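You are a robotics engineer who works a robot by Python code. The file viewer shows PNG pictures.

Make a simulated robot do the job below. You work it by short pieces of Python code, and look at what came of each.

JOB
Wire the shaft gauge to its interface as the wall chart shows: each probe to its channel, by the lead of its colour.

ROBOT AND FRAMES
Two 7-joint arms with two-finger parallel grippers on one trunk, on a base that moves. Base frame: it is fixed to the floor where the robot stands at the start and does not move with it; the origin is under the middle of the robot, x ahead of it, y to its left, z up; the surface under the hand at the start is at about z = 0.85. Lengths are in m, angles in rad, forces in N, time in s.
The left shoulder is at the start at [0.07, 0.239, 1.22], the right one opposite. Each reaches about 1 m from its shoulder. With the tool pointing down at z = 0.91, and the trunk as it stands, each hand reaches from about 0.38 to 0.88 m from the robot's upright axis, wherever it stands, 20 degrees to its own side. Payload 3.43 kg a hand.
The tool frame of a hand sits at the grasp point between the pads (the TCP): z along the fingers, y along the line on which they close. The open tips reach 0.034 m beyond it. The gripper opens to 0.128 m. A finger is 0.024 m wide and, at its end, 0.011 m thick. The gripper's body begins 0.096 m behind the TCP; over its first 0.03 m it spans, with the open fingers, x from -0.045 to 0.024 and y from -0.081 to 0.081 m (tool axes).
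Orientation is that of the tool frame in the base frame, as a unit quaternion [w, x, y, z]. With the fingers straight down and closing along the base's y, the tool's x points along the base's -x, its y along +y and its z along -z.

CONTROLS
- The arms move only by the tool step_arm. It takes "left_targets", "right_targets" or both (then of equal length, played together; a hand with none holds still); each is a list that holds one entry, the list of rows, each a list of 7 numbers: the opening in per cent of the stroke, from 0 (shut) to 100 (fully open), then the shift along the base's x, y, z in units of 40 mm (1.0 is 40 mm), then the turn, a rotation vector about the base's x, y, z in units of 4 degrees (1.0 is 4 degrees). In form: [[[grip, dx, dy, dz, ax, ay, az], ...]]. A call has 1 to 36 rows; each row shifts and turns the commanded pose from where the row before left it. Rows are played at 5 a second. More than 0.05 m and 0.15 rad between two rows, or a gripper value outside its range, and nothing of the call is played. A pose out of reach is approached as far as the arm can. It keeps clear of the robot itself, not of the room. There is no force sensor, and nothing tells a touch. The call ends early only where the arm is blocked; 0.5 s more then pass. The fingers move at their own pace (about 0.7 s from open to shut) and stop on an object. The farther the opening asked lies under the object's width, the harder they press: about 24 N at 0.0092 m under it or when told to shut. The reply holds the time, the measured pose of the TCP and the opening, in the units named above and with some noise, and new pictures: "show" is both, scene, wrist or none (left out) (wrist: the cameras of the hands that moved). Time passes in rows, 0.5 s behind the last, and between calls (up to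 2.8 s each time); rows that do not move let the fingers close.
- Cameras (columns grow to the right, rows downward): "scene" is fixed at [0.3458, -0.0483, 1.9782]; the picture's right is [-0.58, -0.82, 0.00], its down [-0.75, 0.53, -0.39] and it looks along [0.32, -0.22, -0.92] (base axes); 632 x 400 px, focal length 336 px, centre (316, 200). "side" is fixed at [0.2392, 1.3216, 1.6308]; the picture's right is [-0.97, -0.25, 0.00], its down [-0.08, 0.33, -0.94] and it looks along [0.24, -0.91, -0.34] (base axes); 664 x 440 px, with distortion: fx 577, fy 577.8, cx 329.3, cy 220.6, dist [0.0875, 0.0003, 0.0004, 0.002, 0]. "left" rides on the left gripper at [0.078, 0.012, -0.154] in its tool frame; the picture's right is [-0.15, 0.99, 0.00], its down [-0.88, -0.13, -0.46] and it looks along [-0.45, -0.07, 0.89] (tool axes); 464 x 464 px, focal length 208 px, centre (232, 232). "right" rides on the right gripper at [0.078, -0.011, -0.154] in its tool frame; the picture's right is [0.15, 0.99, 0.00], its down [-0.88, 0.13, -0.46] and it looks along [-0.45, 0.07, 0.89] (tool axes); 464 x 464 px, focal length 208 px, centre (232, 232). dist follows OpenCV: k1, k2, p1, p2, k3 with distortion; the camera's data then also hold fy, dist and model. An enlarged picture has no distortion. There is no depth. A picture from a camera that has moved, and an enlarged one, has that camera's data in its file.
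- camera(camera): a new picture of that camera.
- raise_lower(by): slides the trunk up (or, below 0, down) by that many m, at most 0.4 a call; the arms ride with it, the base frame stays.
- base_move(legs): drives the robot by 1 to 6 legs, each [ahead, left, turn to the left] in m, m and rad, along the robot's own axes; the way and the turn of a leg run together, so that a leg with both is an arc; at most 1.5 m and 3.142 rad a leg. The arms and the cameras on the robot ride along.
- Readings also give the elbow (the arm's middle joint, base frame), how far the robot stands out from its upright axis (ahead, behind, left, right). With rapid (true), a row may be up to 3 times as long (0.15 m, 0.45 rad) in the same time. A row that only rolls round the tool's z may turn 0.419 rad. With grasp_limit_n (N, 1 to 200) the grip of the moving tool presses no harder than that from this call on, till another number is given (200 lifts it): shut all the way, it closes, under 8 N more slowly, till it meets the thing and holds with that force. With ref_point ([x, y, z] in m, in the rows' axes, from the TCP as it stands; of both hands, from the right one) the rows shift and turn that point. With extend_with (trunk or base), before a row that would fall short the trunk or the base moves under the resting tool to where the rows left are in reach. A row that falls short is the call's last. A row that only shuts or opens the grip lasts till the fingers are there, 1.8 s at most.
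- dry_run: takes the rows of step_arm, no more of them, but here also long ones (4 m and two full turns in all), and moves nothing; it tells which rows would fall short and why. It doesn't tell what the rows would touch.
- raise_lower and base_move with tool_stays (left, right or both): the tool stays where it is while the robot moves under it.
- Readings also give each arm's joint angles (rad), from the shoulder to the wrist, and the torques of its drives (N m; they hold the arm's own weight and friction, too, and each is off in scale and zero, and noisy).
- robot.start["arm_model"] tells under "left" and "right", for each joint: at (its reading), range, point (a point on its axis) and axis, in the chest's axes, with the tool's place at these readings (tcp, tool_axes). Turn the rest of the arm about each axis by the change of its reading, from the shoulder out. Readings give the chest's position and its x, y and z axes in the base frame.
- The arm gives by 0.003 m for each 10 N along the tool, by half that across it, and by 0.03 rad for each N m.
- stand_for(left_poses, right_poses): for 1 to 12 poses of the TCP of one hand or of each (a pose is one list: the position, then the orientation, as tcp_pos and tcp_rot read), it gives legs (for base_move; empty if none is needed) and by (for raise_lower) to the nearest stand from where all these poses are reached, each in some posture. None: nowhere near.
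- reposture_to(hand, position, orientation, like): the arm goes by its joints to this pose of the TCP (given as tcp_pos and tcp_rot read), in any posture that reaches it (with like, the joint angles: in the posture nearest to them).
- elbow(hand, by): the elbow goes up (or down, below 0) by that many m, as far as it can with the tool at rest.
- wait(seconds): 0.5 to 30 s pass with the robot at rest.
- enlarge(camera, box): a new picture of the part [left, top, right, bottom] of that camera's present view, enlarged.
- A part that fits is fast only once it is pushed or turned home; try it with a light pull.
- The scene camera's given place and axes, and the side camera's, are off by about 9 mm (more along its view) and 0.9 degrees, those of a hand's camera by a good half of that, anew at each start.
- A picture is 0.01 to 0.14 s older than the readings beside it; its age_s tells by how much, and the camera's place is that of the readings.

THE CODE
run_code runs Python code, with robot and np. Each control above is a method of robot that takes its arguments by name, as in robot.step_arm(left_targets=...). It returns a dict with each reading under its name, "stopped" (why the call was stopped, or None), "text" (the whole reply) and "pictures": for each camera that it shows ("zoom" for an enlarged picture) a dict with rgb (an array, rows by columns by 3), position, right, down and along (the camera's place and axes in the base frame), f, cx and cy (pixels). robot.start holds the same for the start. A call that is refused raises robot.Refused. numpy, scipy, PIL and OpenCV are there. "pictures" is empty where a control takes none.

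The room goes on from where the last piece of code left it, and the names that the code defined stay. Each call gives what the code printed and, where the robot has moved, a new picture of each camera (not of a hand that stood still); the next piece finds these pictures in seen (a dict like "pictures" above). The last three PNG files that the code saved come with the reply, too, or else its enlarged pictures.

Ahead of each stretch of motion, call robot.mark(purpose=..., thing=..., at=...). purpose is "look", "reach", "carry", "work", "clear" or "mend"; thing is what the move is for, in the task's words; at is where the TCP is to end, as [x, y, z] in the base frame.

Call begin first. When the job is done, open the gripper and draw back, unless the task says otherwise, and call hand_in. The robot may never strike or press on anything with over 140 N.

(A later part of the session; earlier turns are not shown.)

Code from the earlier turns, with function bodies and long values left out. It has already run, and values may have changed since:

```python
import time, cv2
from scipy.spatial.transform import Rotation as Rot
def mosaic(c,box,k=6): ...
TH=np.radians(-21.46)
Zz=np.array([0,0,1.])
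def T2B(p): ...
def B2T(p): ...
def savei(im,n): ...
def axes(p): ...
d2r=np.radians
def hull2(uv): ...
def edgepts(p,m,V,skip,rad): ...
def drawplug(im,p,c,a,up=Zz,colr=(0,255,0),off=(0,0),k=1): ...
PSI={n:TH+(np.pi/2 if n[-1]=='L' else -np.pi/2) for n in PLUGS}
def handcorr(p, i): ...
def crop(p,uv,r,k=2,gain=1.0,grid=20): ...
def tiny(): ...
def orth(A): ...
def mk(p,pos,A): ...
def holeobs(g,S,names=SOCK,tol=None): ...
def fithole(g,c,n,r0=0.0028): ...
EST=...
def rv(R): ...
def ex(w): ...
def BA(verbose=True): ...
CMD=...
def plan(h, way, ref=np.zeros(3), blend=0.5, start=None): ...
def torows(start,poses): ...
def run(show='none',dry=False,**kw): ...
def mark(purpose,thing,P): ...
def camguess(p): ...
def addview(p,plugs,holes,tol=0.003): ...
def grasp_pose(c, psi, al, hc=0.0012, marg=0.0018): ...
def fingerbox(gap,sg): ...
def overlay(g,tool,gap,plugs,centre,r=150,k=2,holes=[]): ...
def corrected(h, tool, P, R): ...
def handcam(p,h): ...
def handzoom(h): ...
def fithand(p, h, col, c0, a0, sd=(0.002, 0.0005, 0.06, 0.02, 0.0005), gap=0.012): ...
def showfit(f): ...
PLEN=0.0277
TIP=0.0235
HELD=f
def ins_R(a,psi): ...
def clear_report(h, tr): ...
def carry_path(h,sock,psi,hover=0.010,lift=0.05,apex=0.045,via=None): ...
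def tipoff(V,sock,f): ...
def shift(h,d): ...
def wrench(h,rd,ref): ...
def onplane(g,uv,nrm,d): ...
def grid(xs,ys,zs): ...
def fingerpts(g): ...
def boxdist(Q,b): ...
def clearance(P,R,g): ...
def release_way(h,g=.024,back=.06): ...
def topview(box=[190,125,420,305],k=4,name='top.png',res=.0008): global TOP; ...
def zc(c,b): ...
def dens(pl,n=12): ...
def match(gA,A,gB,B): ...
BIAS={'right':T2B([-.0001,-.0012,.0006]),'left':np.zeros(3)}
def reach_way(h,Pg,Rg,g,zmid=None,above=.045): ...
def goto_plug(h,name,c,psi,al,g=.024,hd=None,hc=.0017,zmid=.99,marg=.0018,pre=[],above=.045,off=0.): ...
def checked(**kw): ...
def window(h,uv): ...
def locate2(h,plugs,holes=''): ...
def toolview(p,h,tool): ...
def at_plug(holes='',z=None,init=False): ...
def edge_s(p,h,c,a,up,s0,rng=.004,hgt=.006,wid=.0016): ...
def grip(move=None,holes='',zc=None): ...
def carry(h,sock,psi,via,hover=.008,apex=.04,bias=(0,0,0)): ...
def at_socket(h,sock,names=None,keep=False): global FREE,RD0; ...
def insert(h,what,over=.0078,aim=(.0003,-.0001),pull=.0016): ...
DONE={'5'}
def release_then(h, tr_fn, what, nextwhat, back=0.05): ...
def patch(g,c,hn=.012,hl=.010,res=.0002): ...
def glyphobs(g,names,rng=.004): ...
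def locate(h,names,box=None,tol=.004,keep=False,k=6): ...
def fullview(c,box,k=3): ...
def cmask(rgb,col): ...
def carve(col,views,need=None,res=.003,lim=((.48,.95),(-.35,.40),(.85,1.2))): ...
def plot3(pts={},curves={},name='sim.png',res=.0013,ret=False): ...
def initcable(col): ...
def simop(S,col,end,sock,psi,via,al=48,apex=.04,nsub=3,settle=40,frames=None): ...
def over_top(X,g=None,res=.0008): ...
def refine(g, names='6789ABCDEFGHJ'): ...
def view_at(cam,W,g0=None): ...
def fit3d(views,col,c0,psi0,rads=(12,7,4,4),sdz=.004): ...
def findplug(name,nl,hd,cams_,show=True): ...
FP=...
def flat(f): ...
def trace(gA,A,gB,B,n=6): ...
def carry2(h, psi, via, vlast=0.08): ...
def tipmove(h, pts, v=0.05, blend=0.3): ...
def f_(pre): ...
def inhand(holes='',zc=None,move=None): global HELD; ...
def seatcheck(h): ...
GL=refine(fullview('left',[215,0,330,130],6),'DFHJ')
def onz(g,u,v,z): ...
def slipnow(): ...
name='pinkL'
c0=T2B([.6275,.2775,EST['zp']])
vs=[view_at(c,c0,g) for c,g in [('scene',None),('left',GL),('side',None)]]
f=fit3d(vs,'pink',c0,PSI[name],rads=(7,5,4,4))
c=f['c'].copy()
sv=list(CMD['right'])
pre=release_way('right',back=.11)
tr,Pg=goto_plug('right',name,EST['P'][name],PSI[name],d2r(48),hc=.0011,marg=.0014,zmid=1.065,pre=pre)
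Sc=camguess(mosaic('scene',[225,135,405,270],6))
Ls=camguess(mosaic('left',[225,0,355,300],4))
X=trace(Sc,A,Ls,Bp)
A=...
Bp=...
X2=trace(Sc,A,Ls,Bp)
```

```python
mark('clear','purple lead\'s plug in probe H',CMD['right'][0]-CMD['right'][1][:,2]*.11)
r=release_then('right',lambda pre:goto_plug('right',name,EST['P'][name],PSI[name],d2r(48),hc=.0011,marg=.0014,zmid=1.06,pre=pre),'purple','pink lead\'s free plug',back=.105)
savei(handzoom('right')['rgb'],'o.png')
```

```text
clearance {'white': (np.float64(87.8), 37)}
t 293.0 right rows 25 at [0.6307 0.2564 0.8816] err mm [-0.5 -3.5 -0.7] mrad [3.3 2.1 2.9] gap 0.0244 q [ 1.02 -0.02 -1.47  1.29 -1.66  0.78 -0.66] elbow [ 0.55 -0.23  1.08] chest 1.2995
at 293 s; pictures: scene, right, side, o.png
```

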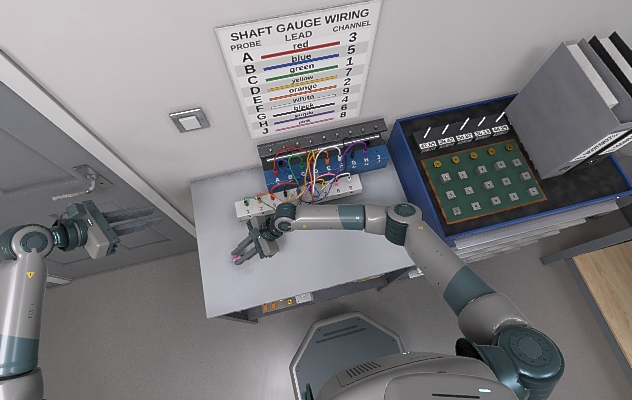

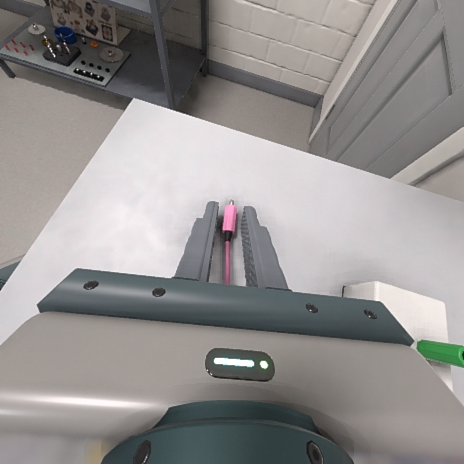

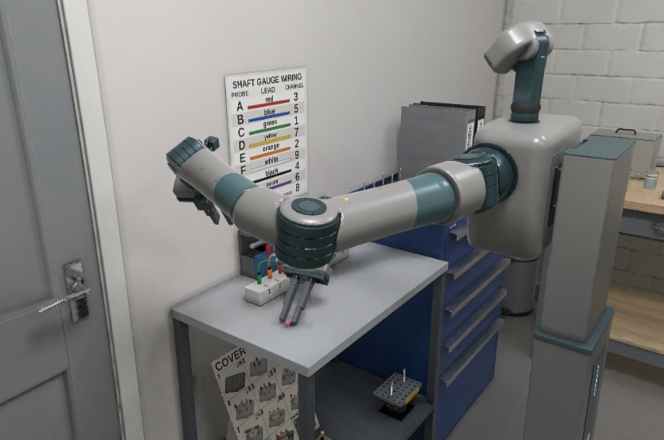

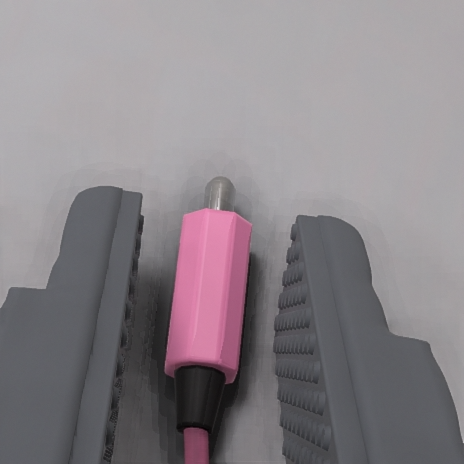

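```python
_loc2=locate2
def loc_avg(h,N=12):
    X=EST['X'][h]; ts=[];Rs=[]
    for i in range(N):
        p0=robot.camera(camera=h)['pictures'][h]; p0['cam']=h; g0=camguess(p0); R0=axes(g0)@X[1].T; ts.append(g0['position']-R0@X[0]); Rs.append(R0)
    ts=np.array(ts); print('sd mm',np.round(ts.std(0)*1e3,2))
    tool=(ts.mean(0),Rot.from_matrix(np.array(Rs)).mean().as_matrix()); print('tool-cmd',np.round(B2T(tool[0]-CMD[h][0])*1e3,1)); return tool
def locate2(h,plugs,holes=''):
    return _loc2(h,plugs,holes) if (len(plugs) or len(holes)) else loc_avg(h)
at_plug()
```

```text
sd mm [0. 0. 0.]
tool-cmd [-0.2 -2.6  0.1]
plug vs plan [-0.4  1.5  0. ] 0.0 deg rms 0.16 120
to go [ 0.2  1.1 -0.1]
at 293 s; pictures: o.png
```

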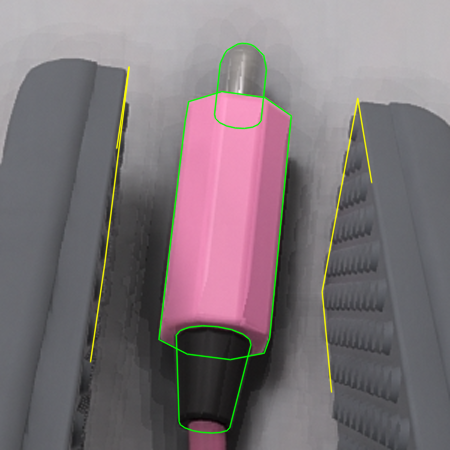

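```python
mark('reach','pink lead\'s free plug',CMD['right'][0])
grip(move=T2B([.0001,.0007,-.0004]))
b=np.array([.0018,.0008,.001])
S=B2T(EST['S']['J']); print(S)
via=[(.625,.27,.92,.12,.15),(.645,.11,.99,.42,.19),(.68,-.06,1.01,.70,.18),(.74,-.185,1.01,.90,.13),(.80,-.26,.99,1.,.09),tuple(b+[S[0]-.01,S[1],.962])+(1.,.08),tuple(b+[S[0],S[1],S[2]+.02])+(1.,.06),tuple(b+[S[0],S[1],S[2]+.007])+(1.,.05)]
tr=carry2('right',0.,via); checked(right=tr); print(len(tr))
tip=HELD['c']+HELD['a']*TIP
for i,(p,R,g) in enumerate(tr): print(i,np.round(B2T(p+R@tip),3),g)
```

```text
t 293.6 right rows 2 at [0.6308 0.2565 0.8811] err mm [-0.5 -4.1 -0.8] mrad [3.3 2.1 2.9] gap 0.0119 q [ 1.02 -0.03 -1.47  1.29 -1.66  0.78 -0.66] elbow [ 0.55 -0.23  1.08] chest 1.2996
sd mm [0. 0. 0.]
tool-cmd [-0.2 -3.3 -0. ]
front 0.48 (29) rear -0.56 (35) len 28.74
in hand [-5.  0. 34.] pitch 48.3 C2 margin 2.7 axis over C1 5.1
[ 0.8666 -0.2826  0.9294]
min clearance {'white': array([94.6, 39. ]), 'blue': array([ 20.2, 132. ]), 'rail': array([ 30.3, 116. ])}
33
0 [0.623 0.305 0.86 ] 0.0
1 [0.623 0.3   0.872] 0.0
2 [0.624 0.288 0.894] 0.0
3 [0.626 0.267 0.915] 0.0
4 [0.629 0.239 0.933] 0.0
5 [0.633 0.205 0.948] 0.0
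6 [0.637 0.171 0.963] 0.0
7 [0.642 0.137 0.977] 0.0
8 [0.647 0.103 0.988] 0.0
9 [0.653 0.069 0.995] 0.0
10 [0.661 0.035 0.999] 0.0
11 [0.668 0.    1.003] 0.0
12 [ 0.675 -0.034  1.007] 0.0
13 [ 0.684 -0.063  1.009] 0.0
14 [ 0.694 -0.089  1.01 ] 0.0
15 [ 0.705 -0.112  1.01 ] 0.0
16 [ 0.716 -0.135  1.01 ] 0.0
17 [ 0.727 -0.158  1.01 ] 0.0
18 [ 0.738 -0.179  1.009] 0.0
19 [ 0.749 -0.196  1.007] 0.0
20 [ 0.76  -0.21   1.003] 0.0
21 [ 0.771 -0.223  1.   ] 0.0
22 [ 0.781 -0.237  0.996] 0.0
23 [ 0.792 -0.25   0.992] 0.0
24 [ 0.804 -0.26   0.988] 0.0
25 [ 0.817 -0.266  0.982] 0.0
26 [ 0.831 -0.272  0.976] 0.0
27 [ 0.844 -0.276  0.969] 0.0
28 [ 0.856 -0.28   0.962] 0.0
29 [ 0.864 -0.282  0.954] 0.0
30 [ 0.868 -0.282  0.945] 0.0
31 [ 0.868 -0.282  0.94 ] 0.0
32 [ 0.868 -0.282  0.937] 0.0
at 294 s; pictures: scene, right, side, o.png
```

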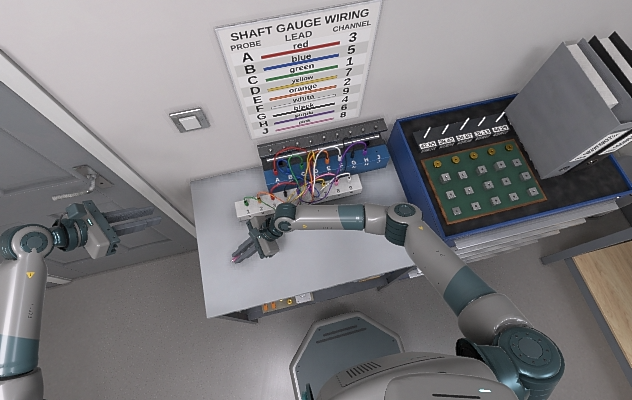

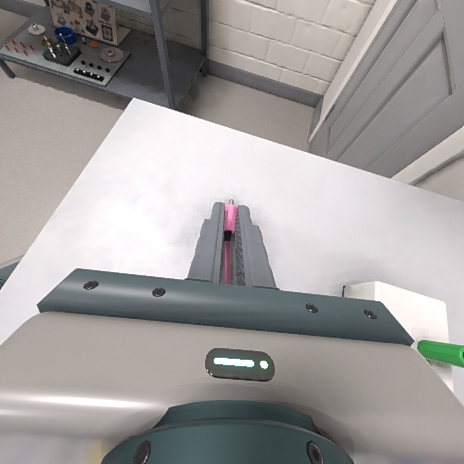

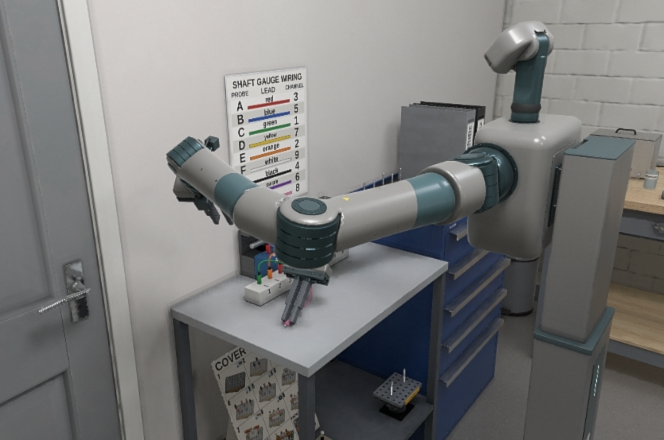

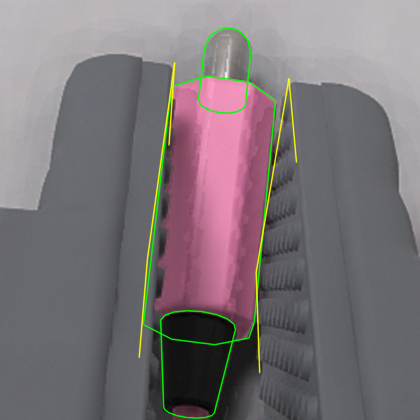

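```python
mark('carry','pink lead\'s plug to probe J',tr[-1][0])
r=run(right=tr[:20]); TR2=tr[20:]
slipnow()
savei(mosaic('left',[205,0,335,165],5)['rgb'],'l.png'); savei(mosaic('scene',[225,135,405,260],6)['rgb'],'s.png')
```

```text
t 298.2 right rows 20 at [ 0.7278 -0.1982  1.0536] err mm [ 0.1 -0.4 -1.3] mrad [-8.8  2.9  2.7] gap 0.0119 q [ 1.72  0.68 -1.91  2.19 -2.26  1.31 -1.35] elbow [ 0.53 -0.52  1.34] chest 1.296
slip front -0.04 (21) rear -0.08 (46)
at 298 s; pictures: scene, right, side, l.png, s.png
```

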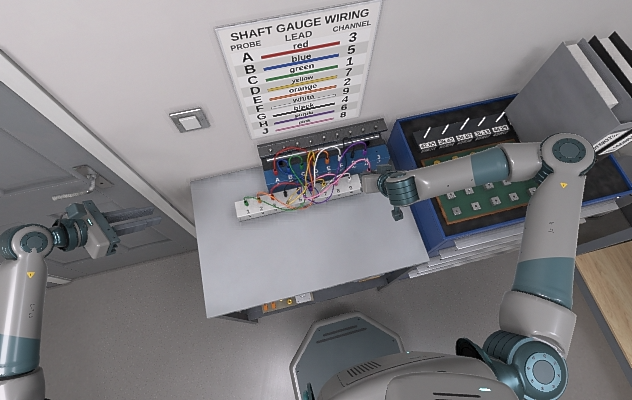

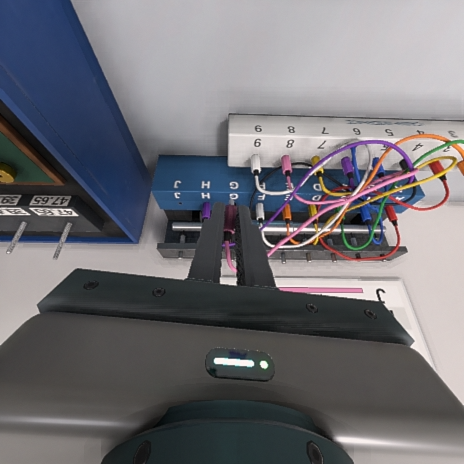

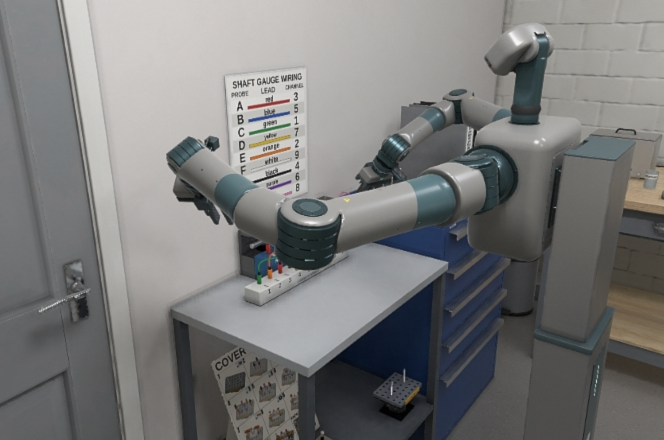

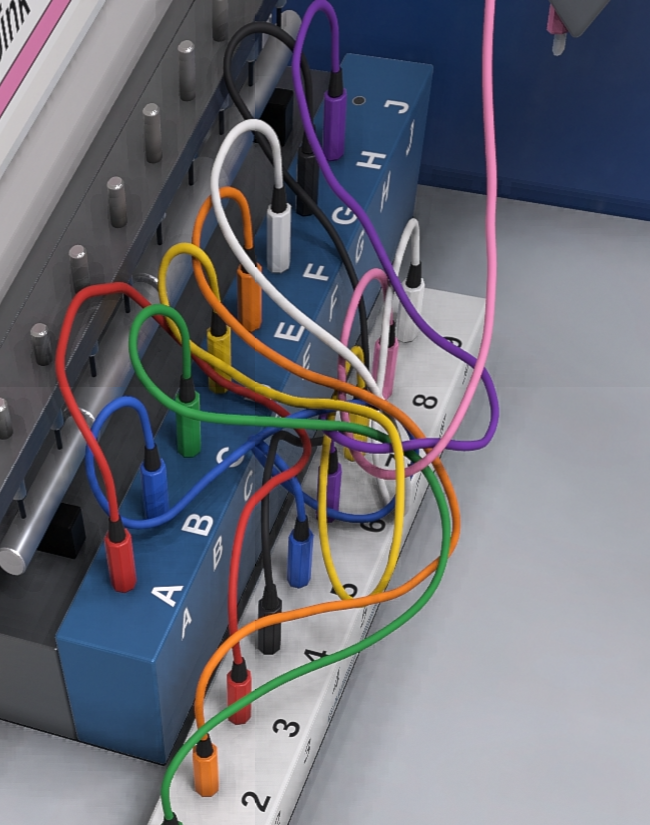

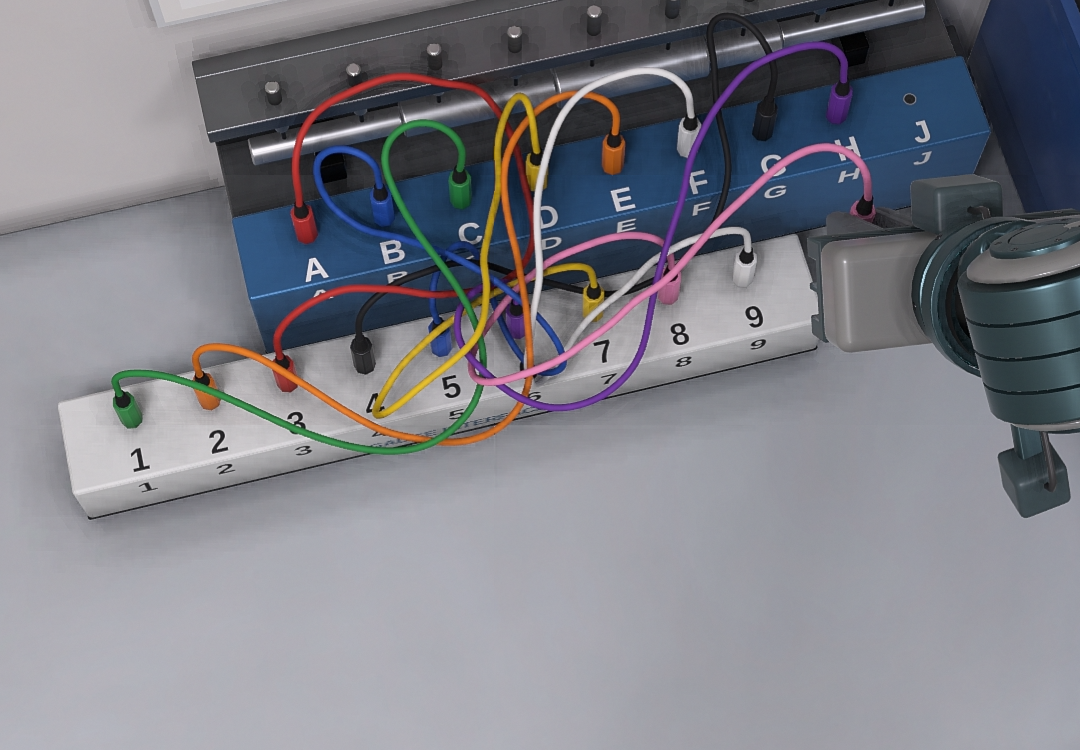

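```python
mark('carry','pink lead\'s plug to probe J',TR2[-1][0])
r=run(right=TR2)
V=at_socket('right','J'); print(HELD['d'])
savei(mosaic('left',[205,0,335,165],5)['rgb'],'l.png'); savei(mosaic('scene',[225,135,405,260],6)['rgb'],'s.png')
```

```text
t 301.3 right rows 13 at [ 0.8409 -0.2823  0.9833] err mm [-1.2 -0.5  0.3] mrad [-5.3  3.5  2.5] gap 0.0119 q [ 1.6   0.75 -1.99  1.85 -2.48  0.99 -1.63] elbow [ 0.52 -0.55  1.29] chest 1.2975
slip front 0.00 (12) rear -0.12 (76)
holes  glyphs FGHJ px 0.12 max 0.2 shift [-0.3  0.4 -0.8] [ 0.   0.  -0.1] tool-cmd [-1.4 -0.8 -0. ]
tip - socket (n,l,z) mm [ 0.25 -0.24  7.87] lean deg [-0.2 -0.3]
[ 0.0002 -0.0002  0.0079]
at 301 s; pictures: scene, right, side, o.png, l.png, s.png
```

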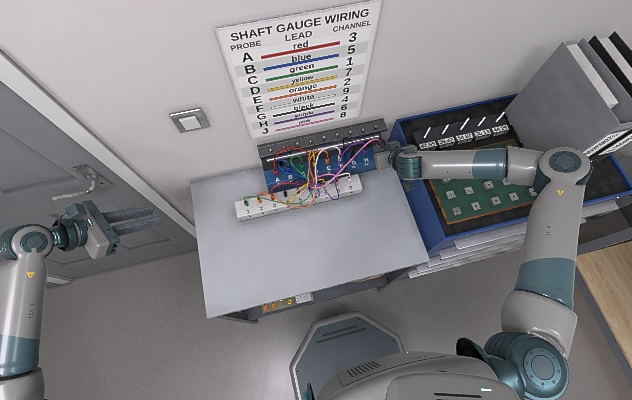

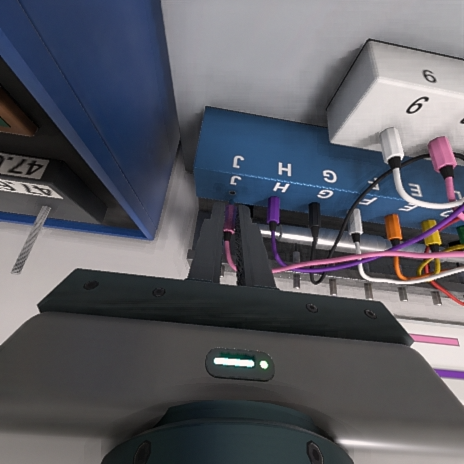

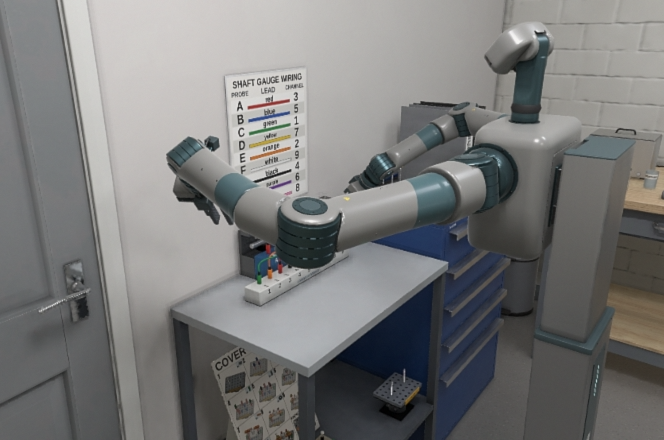

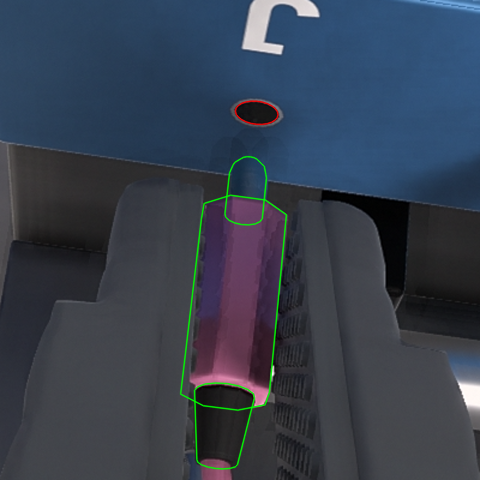

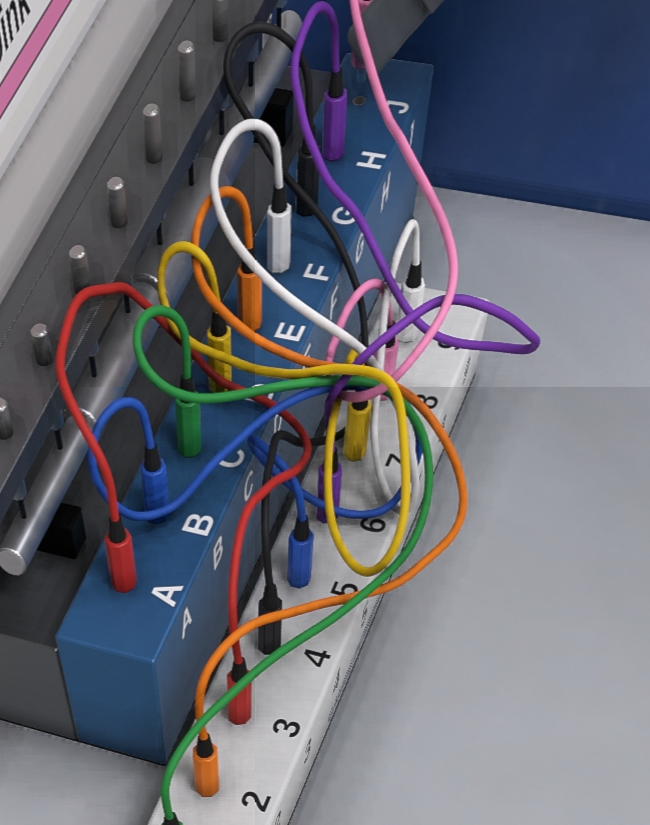

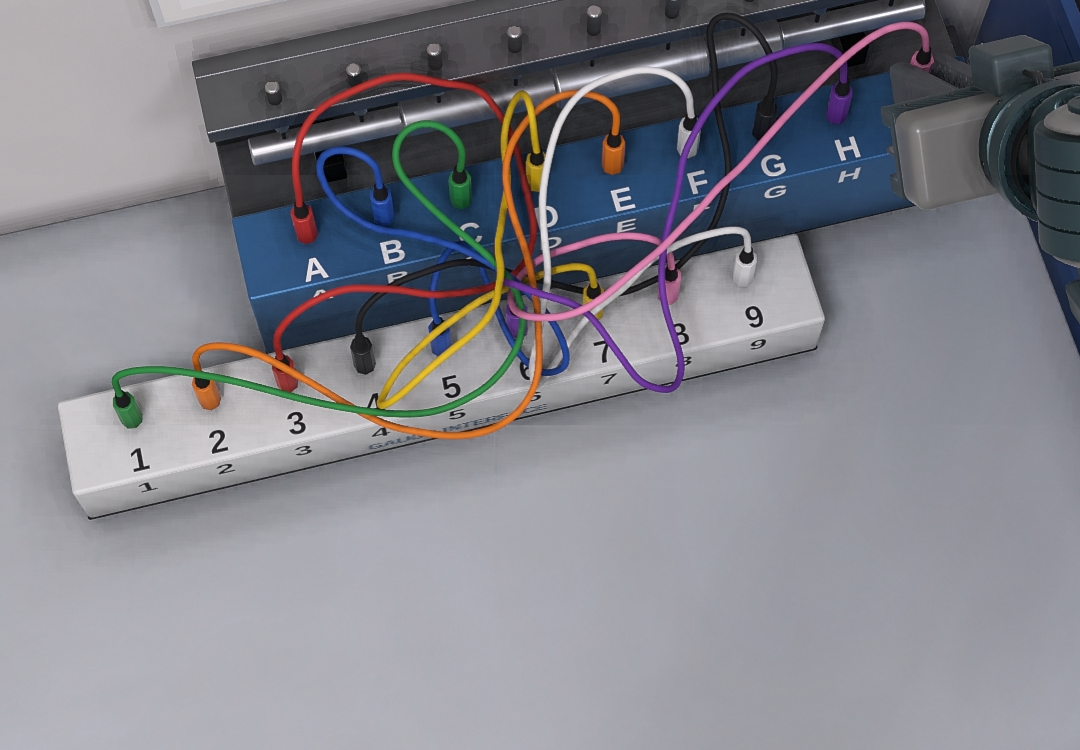

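```python
insert('right','pink lead\'s plug into probe J',aim=(.0003,-.0001))
savei(mosaic('left',[205,0,335,165],5)['rgb'],'l.png')
```

```text
t 303.9 right rows 11 at [ 0.8414 -0.2827  0.9652] err mm [-0.7 -1.  -1.4] mrad [-6.3 -1.3  1.7] gap 0.0115 q [ 1.56  0.74 -1.99  1.83 -2.51  0.98 -1.62] elbow [ 0.52 -0.55  1.28] chest 1.2973
slip front -0.52 (10) rear -0.24 (81) force [-1.6  0.5  1.3]
holes  glyphs FGHJ px 0.16 max 0.3 shift [-0.8  0.6 -0.1] [-0.   0.1  0.1] tool-cmd [-1.  -0.7 -1.8]
tip - socket (n,l,z) mm [  0.79  -0.05 -10.2 ] lean deg [-0.1 -0.4]
lag vs free mm [ 0.4  0.1 -1.8]
at 304 s; pictures: scene, right, side, o.png, l.png
```

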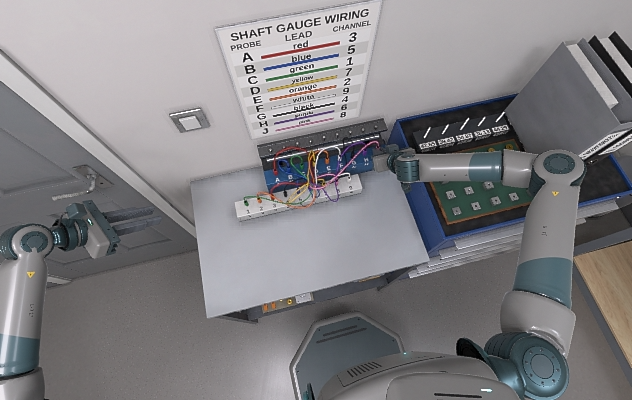

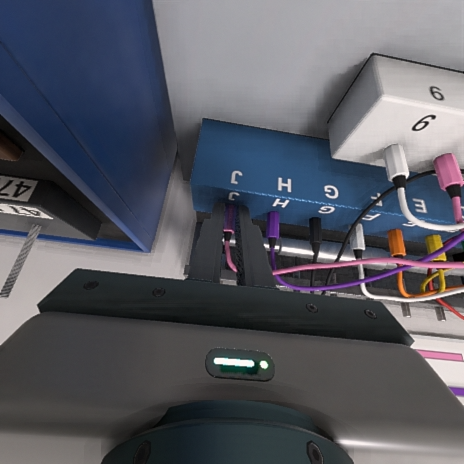

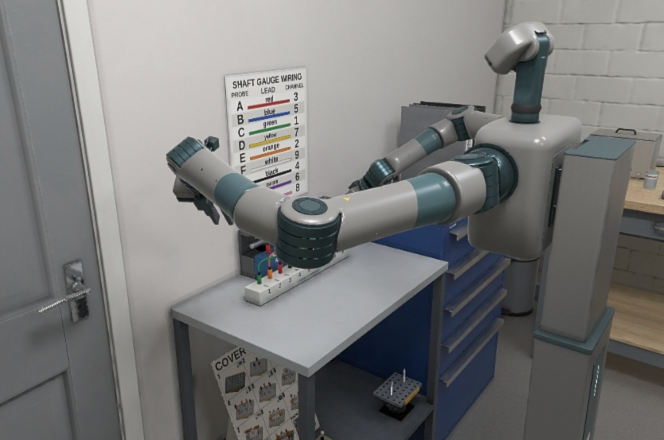

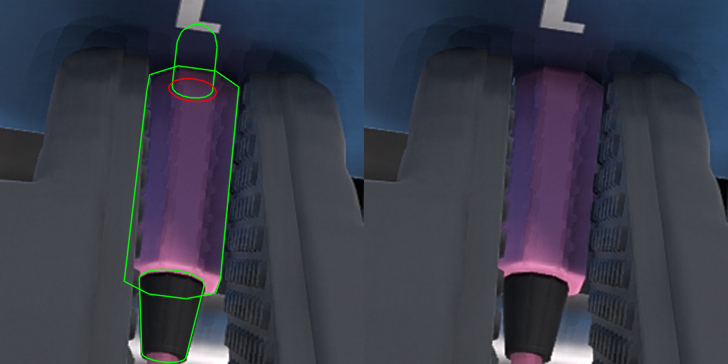

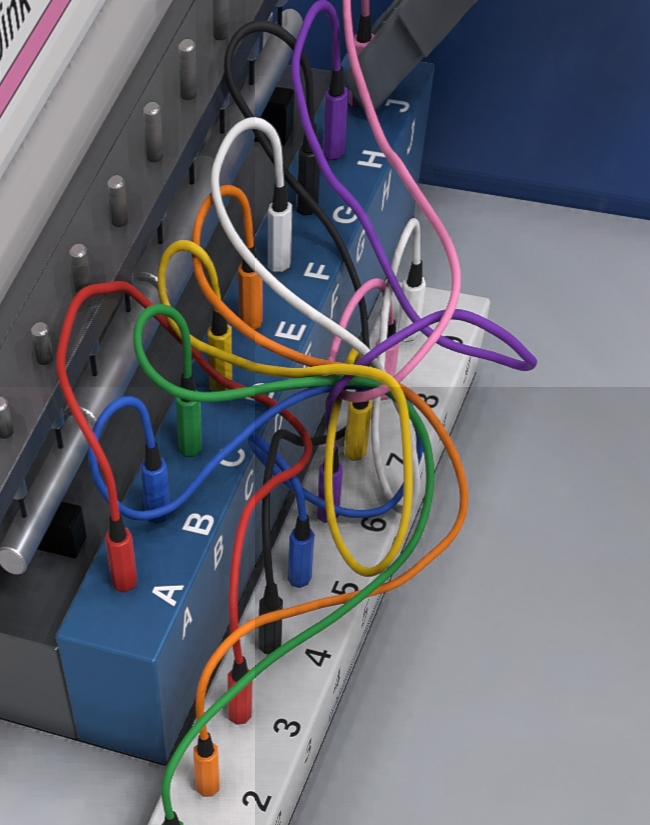

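```python
DONE.add('J')
CMD['right'][2]=.012; P,R,_=CMD['right']
way=release_way('right',back=.07)+[dict(P=T2B([.68,-.27,1.16]),g=.05,v=.2)]
tr=plan('right',way,blend=.45); checked(right=tr)
mark('clear','pink lead\'s plug in probe J',tr[-1][0])
r=run(right=tr)
Sc=camguess(mosaic('scene',[225,130,405,240],6)); savei(Sc['rgb'],'s.png')
Ls=camguess(mosaic('left',[195,0,325,200],5)); savei(Ls['rgb'],'l.png')
```

```text
t 307.3 right rows 11 at [ 0.6816 -0.2723  1.1582] err mm [ 1.6 -2.3 -1.8] mrad [-7.3 -3.4  5.5] gap 0.0499 q [ 1.95  0.92 -1.88  2.43 -2.17  1.37 -1.54] elbow [ 0.45 -0.6   1.39] chest 1.2963
at 307 s; pictures: scene, right, side, s.png, l.png
```

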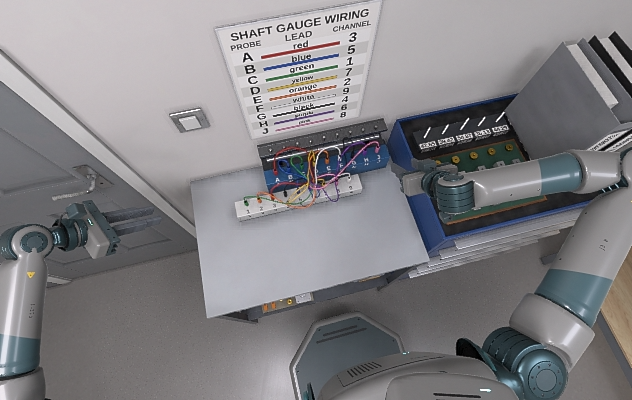

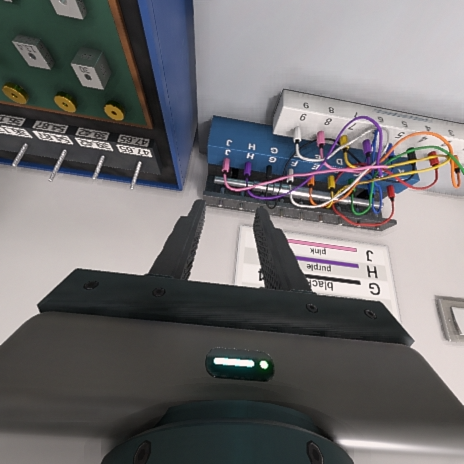

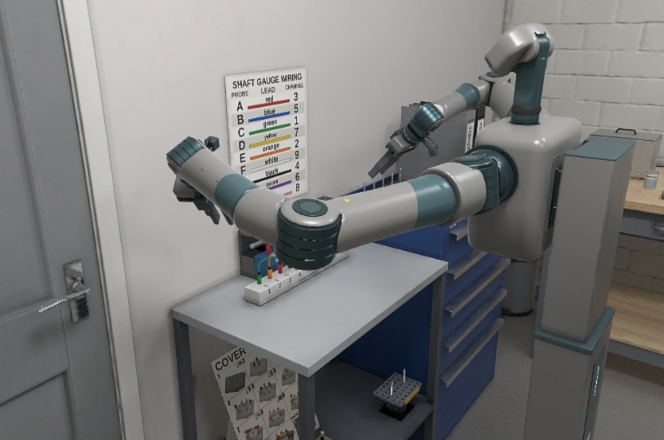

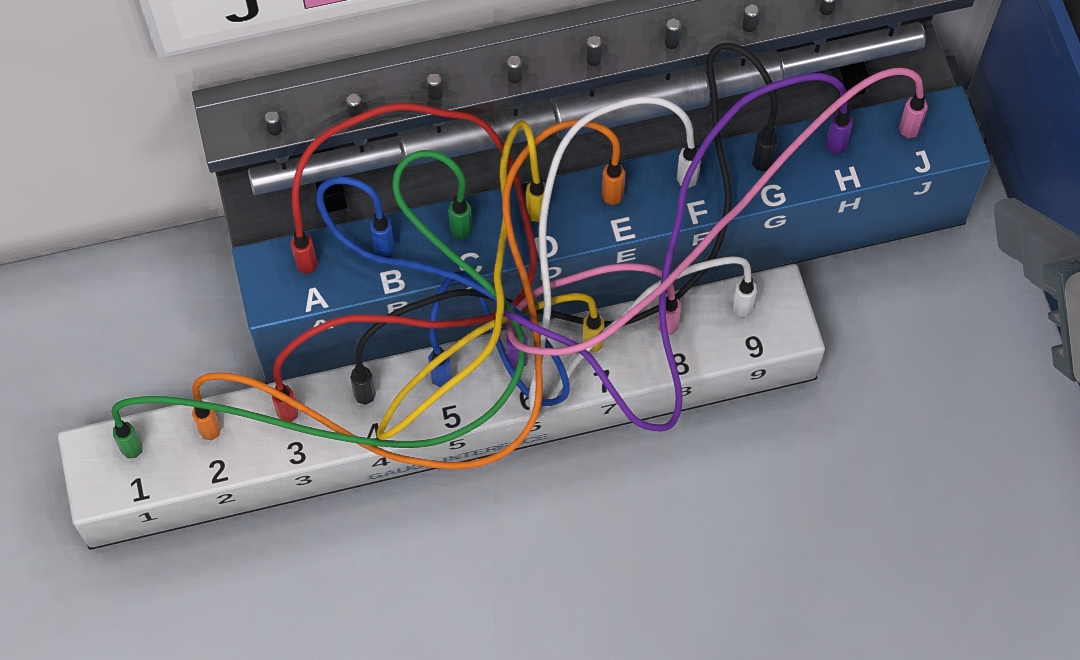

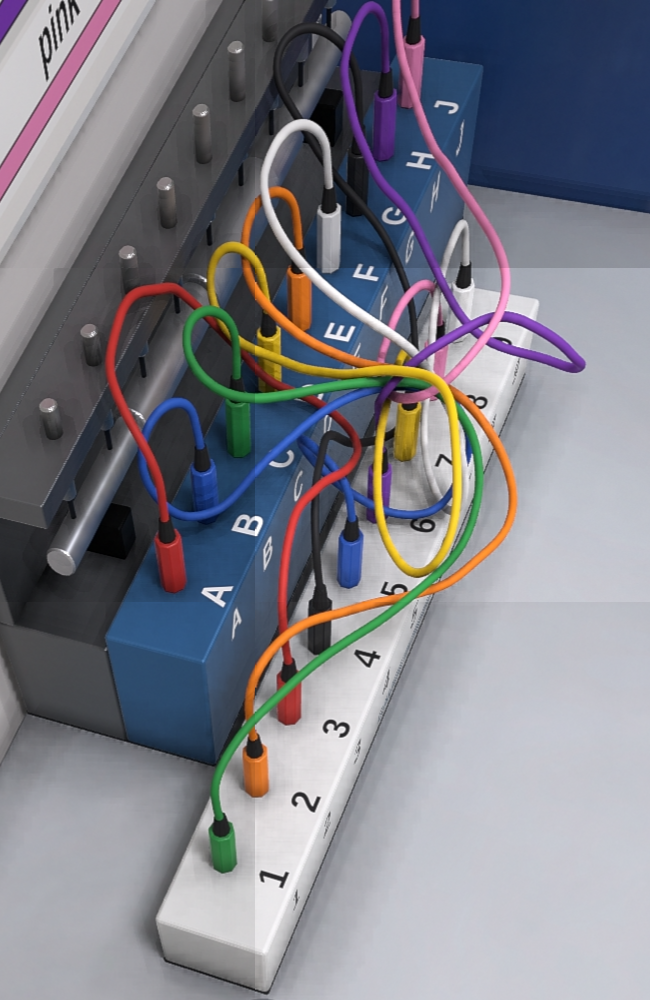

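```python
savei(mosaic('scene',[210,0,390,145],5)['rgb'],'chart.png')
print(TIP,PLEN)
rows=[]
for grp in ['123456789','ABCDEFGHJ']:
    for cam,g in [('scene',None),('left',GL),('right',None)]:
        ims=[]
        for s in grp:
            c=EST['S'][s]+Zz*(TIP-.010)
            try:
                v=view_at(cam,c,g); im=overlay(v,None,0,[(c,-Zz)+(T2B([-1,0,0]),)],c,55,1.2)
            except Exception as e:
                print(s,cam,e); im=np.zeros((132,132,3),np.uint8)
            ims.append(cv2.resize(im,(132,132)))
        rows.append(np.hstack(ims))
savei(np.vstack(rows),'o.png')
```

```text
0.0235 0.0277
at 307 s; pictures: chart.png, o.png
```

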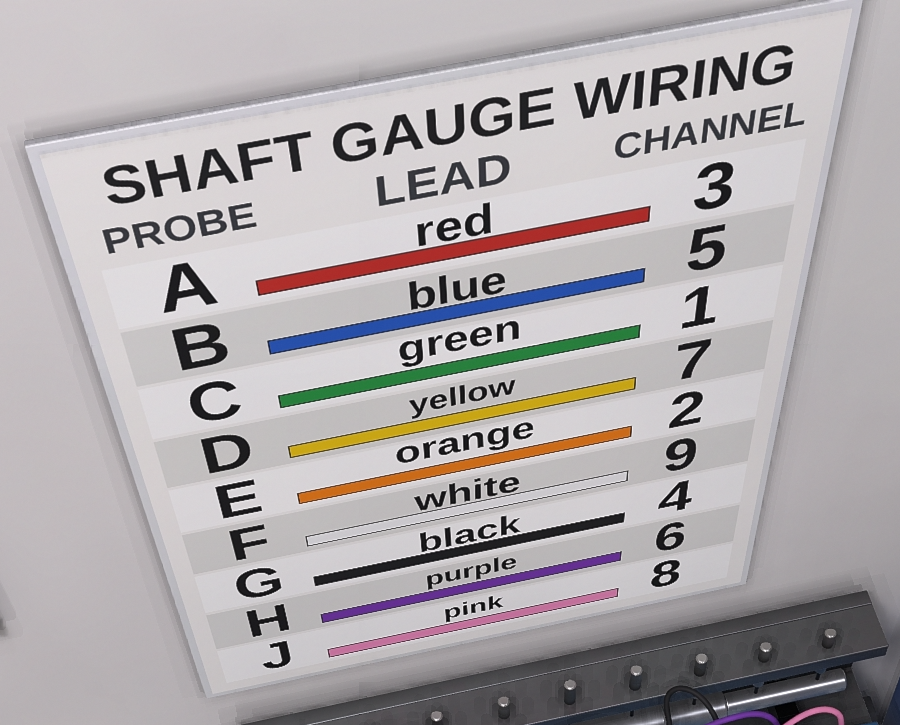

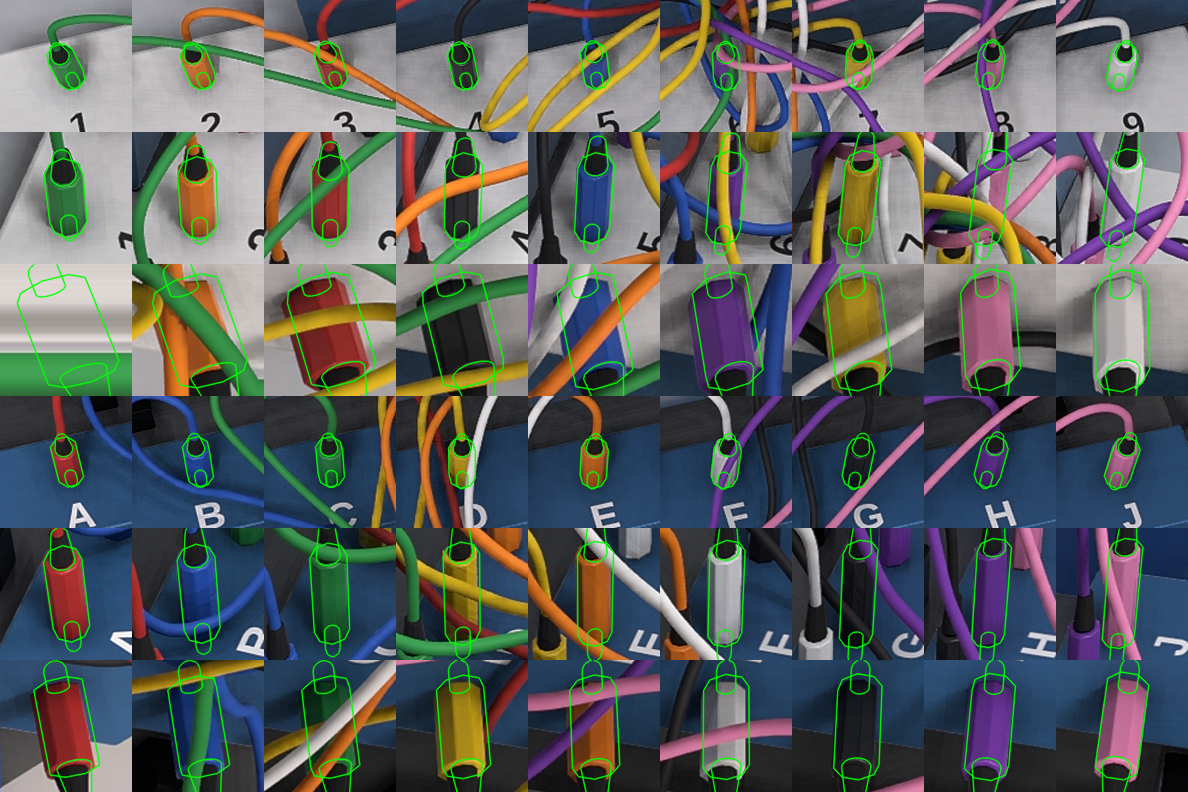

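```python
def crop(cam,g,s,r=70,k=1.9):
    c=EST['S'][s]+Zz*(TIP-.010); v=view_at(cam,c,g); im=overlay(v,None,0,[],c,r,k)
    return im[::-1,::-1] if cam=='right' else im
def grid(ims,n):
    ims=[cv2.resize(i,(260,260)) for i in ims]; ims+= [np.zeros_like(ims[0])]*(-len(ims)%n)
    return np.vstack([np.hstack(ims[i:i+n]) for i in range(0,len(ims),n)])
savei(grid([crop('right',None,s,90) for s in '23456789ABCDEFGHJ'],6),'r.png')
savei(grid([crop('left',GL,s,65) for s in '123456789ABCDEFGHJ'],6),'l.png')
```

```text
at 307 s; pictures: r.png, l.png
```

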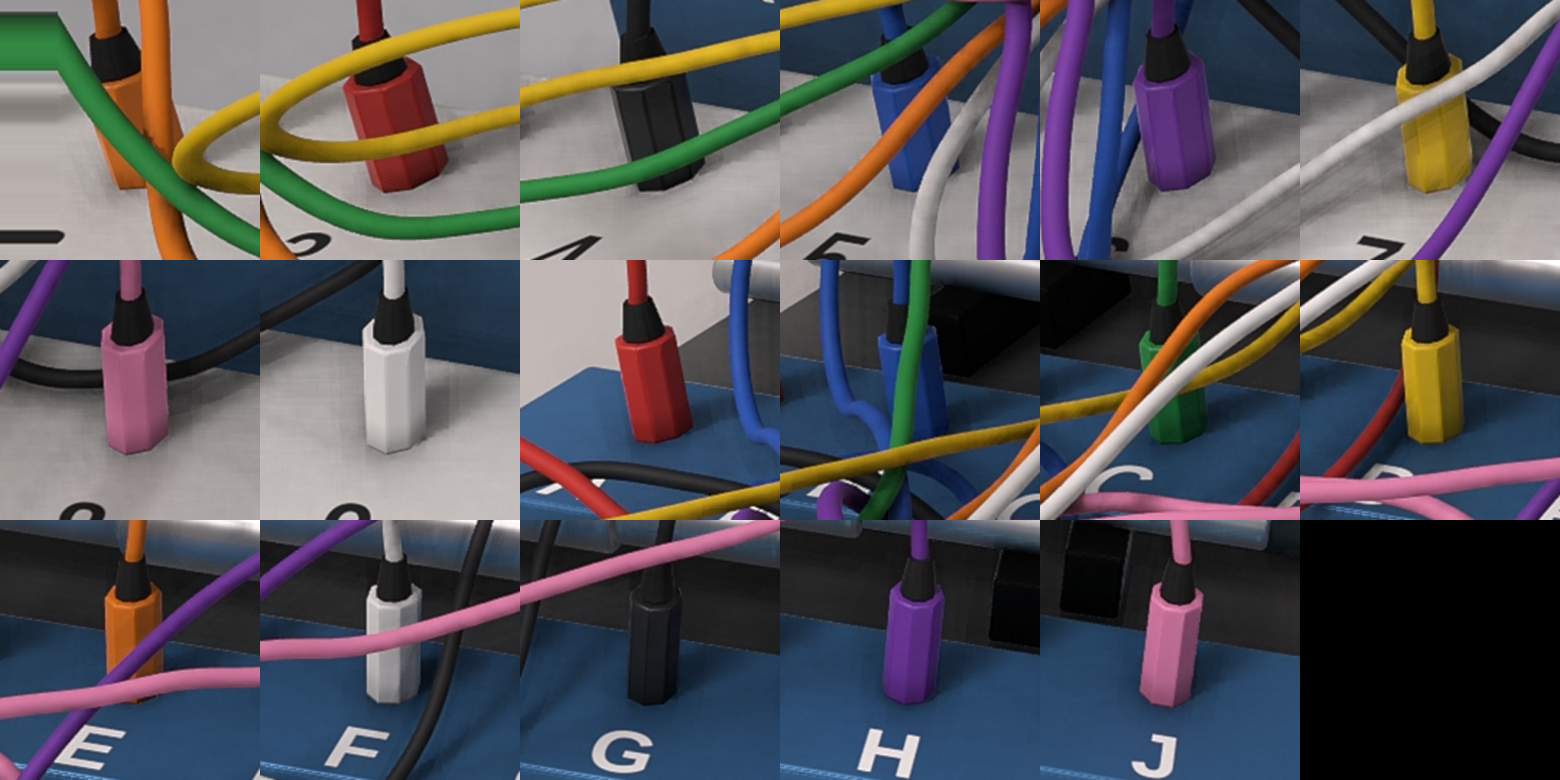

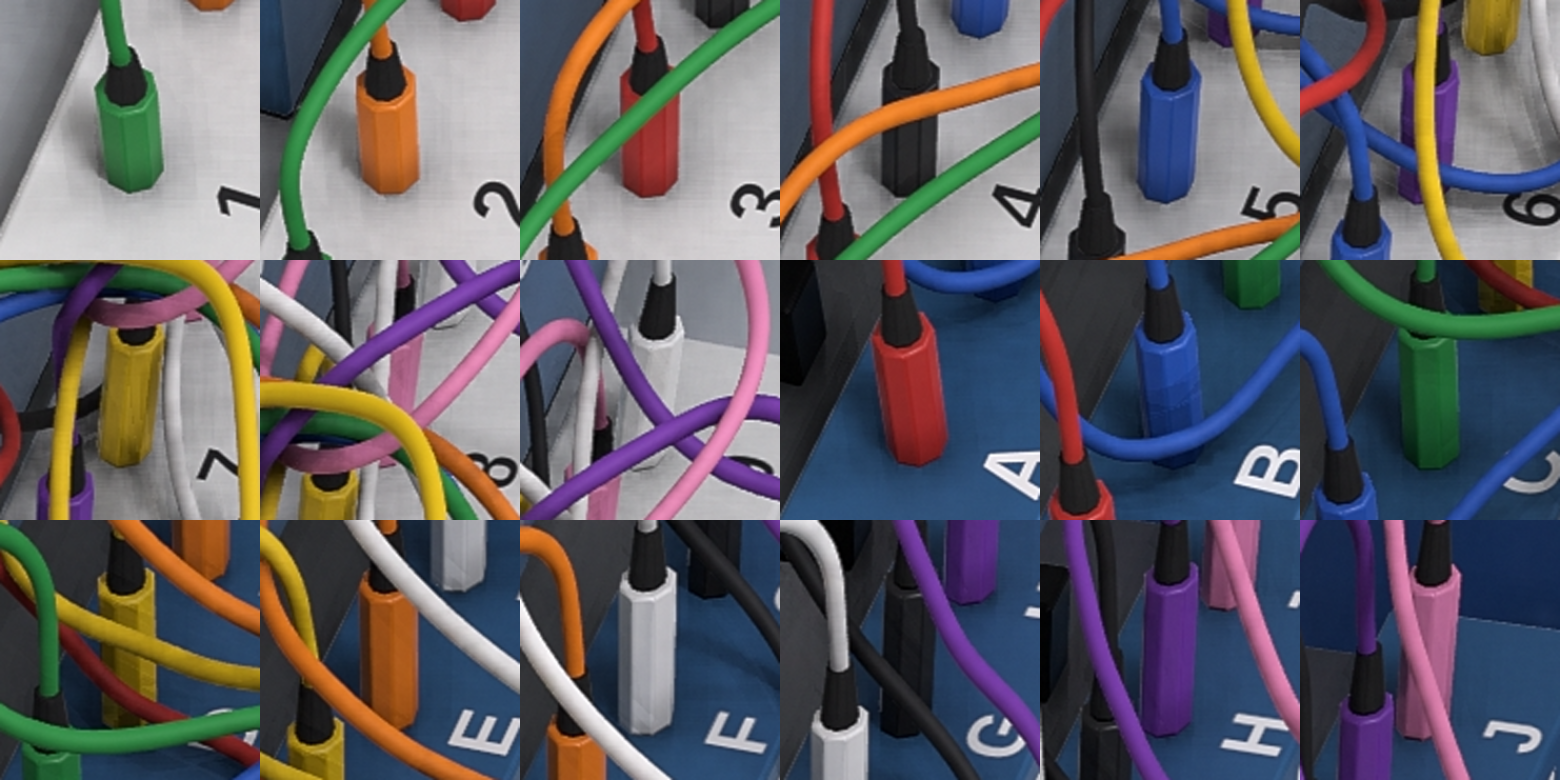

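Request:
hand_in()

```text
Handed in.
```

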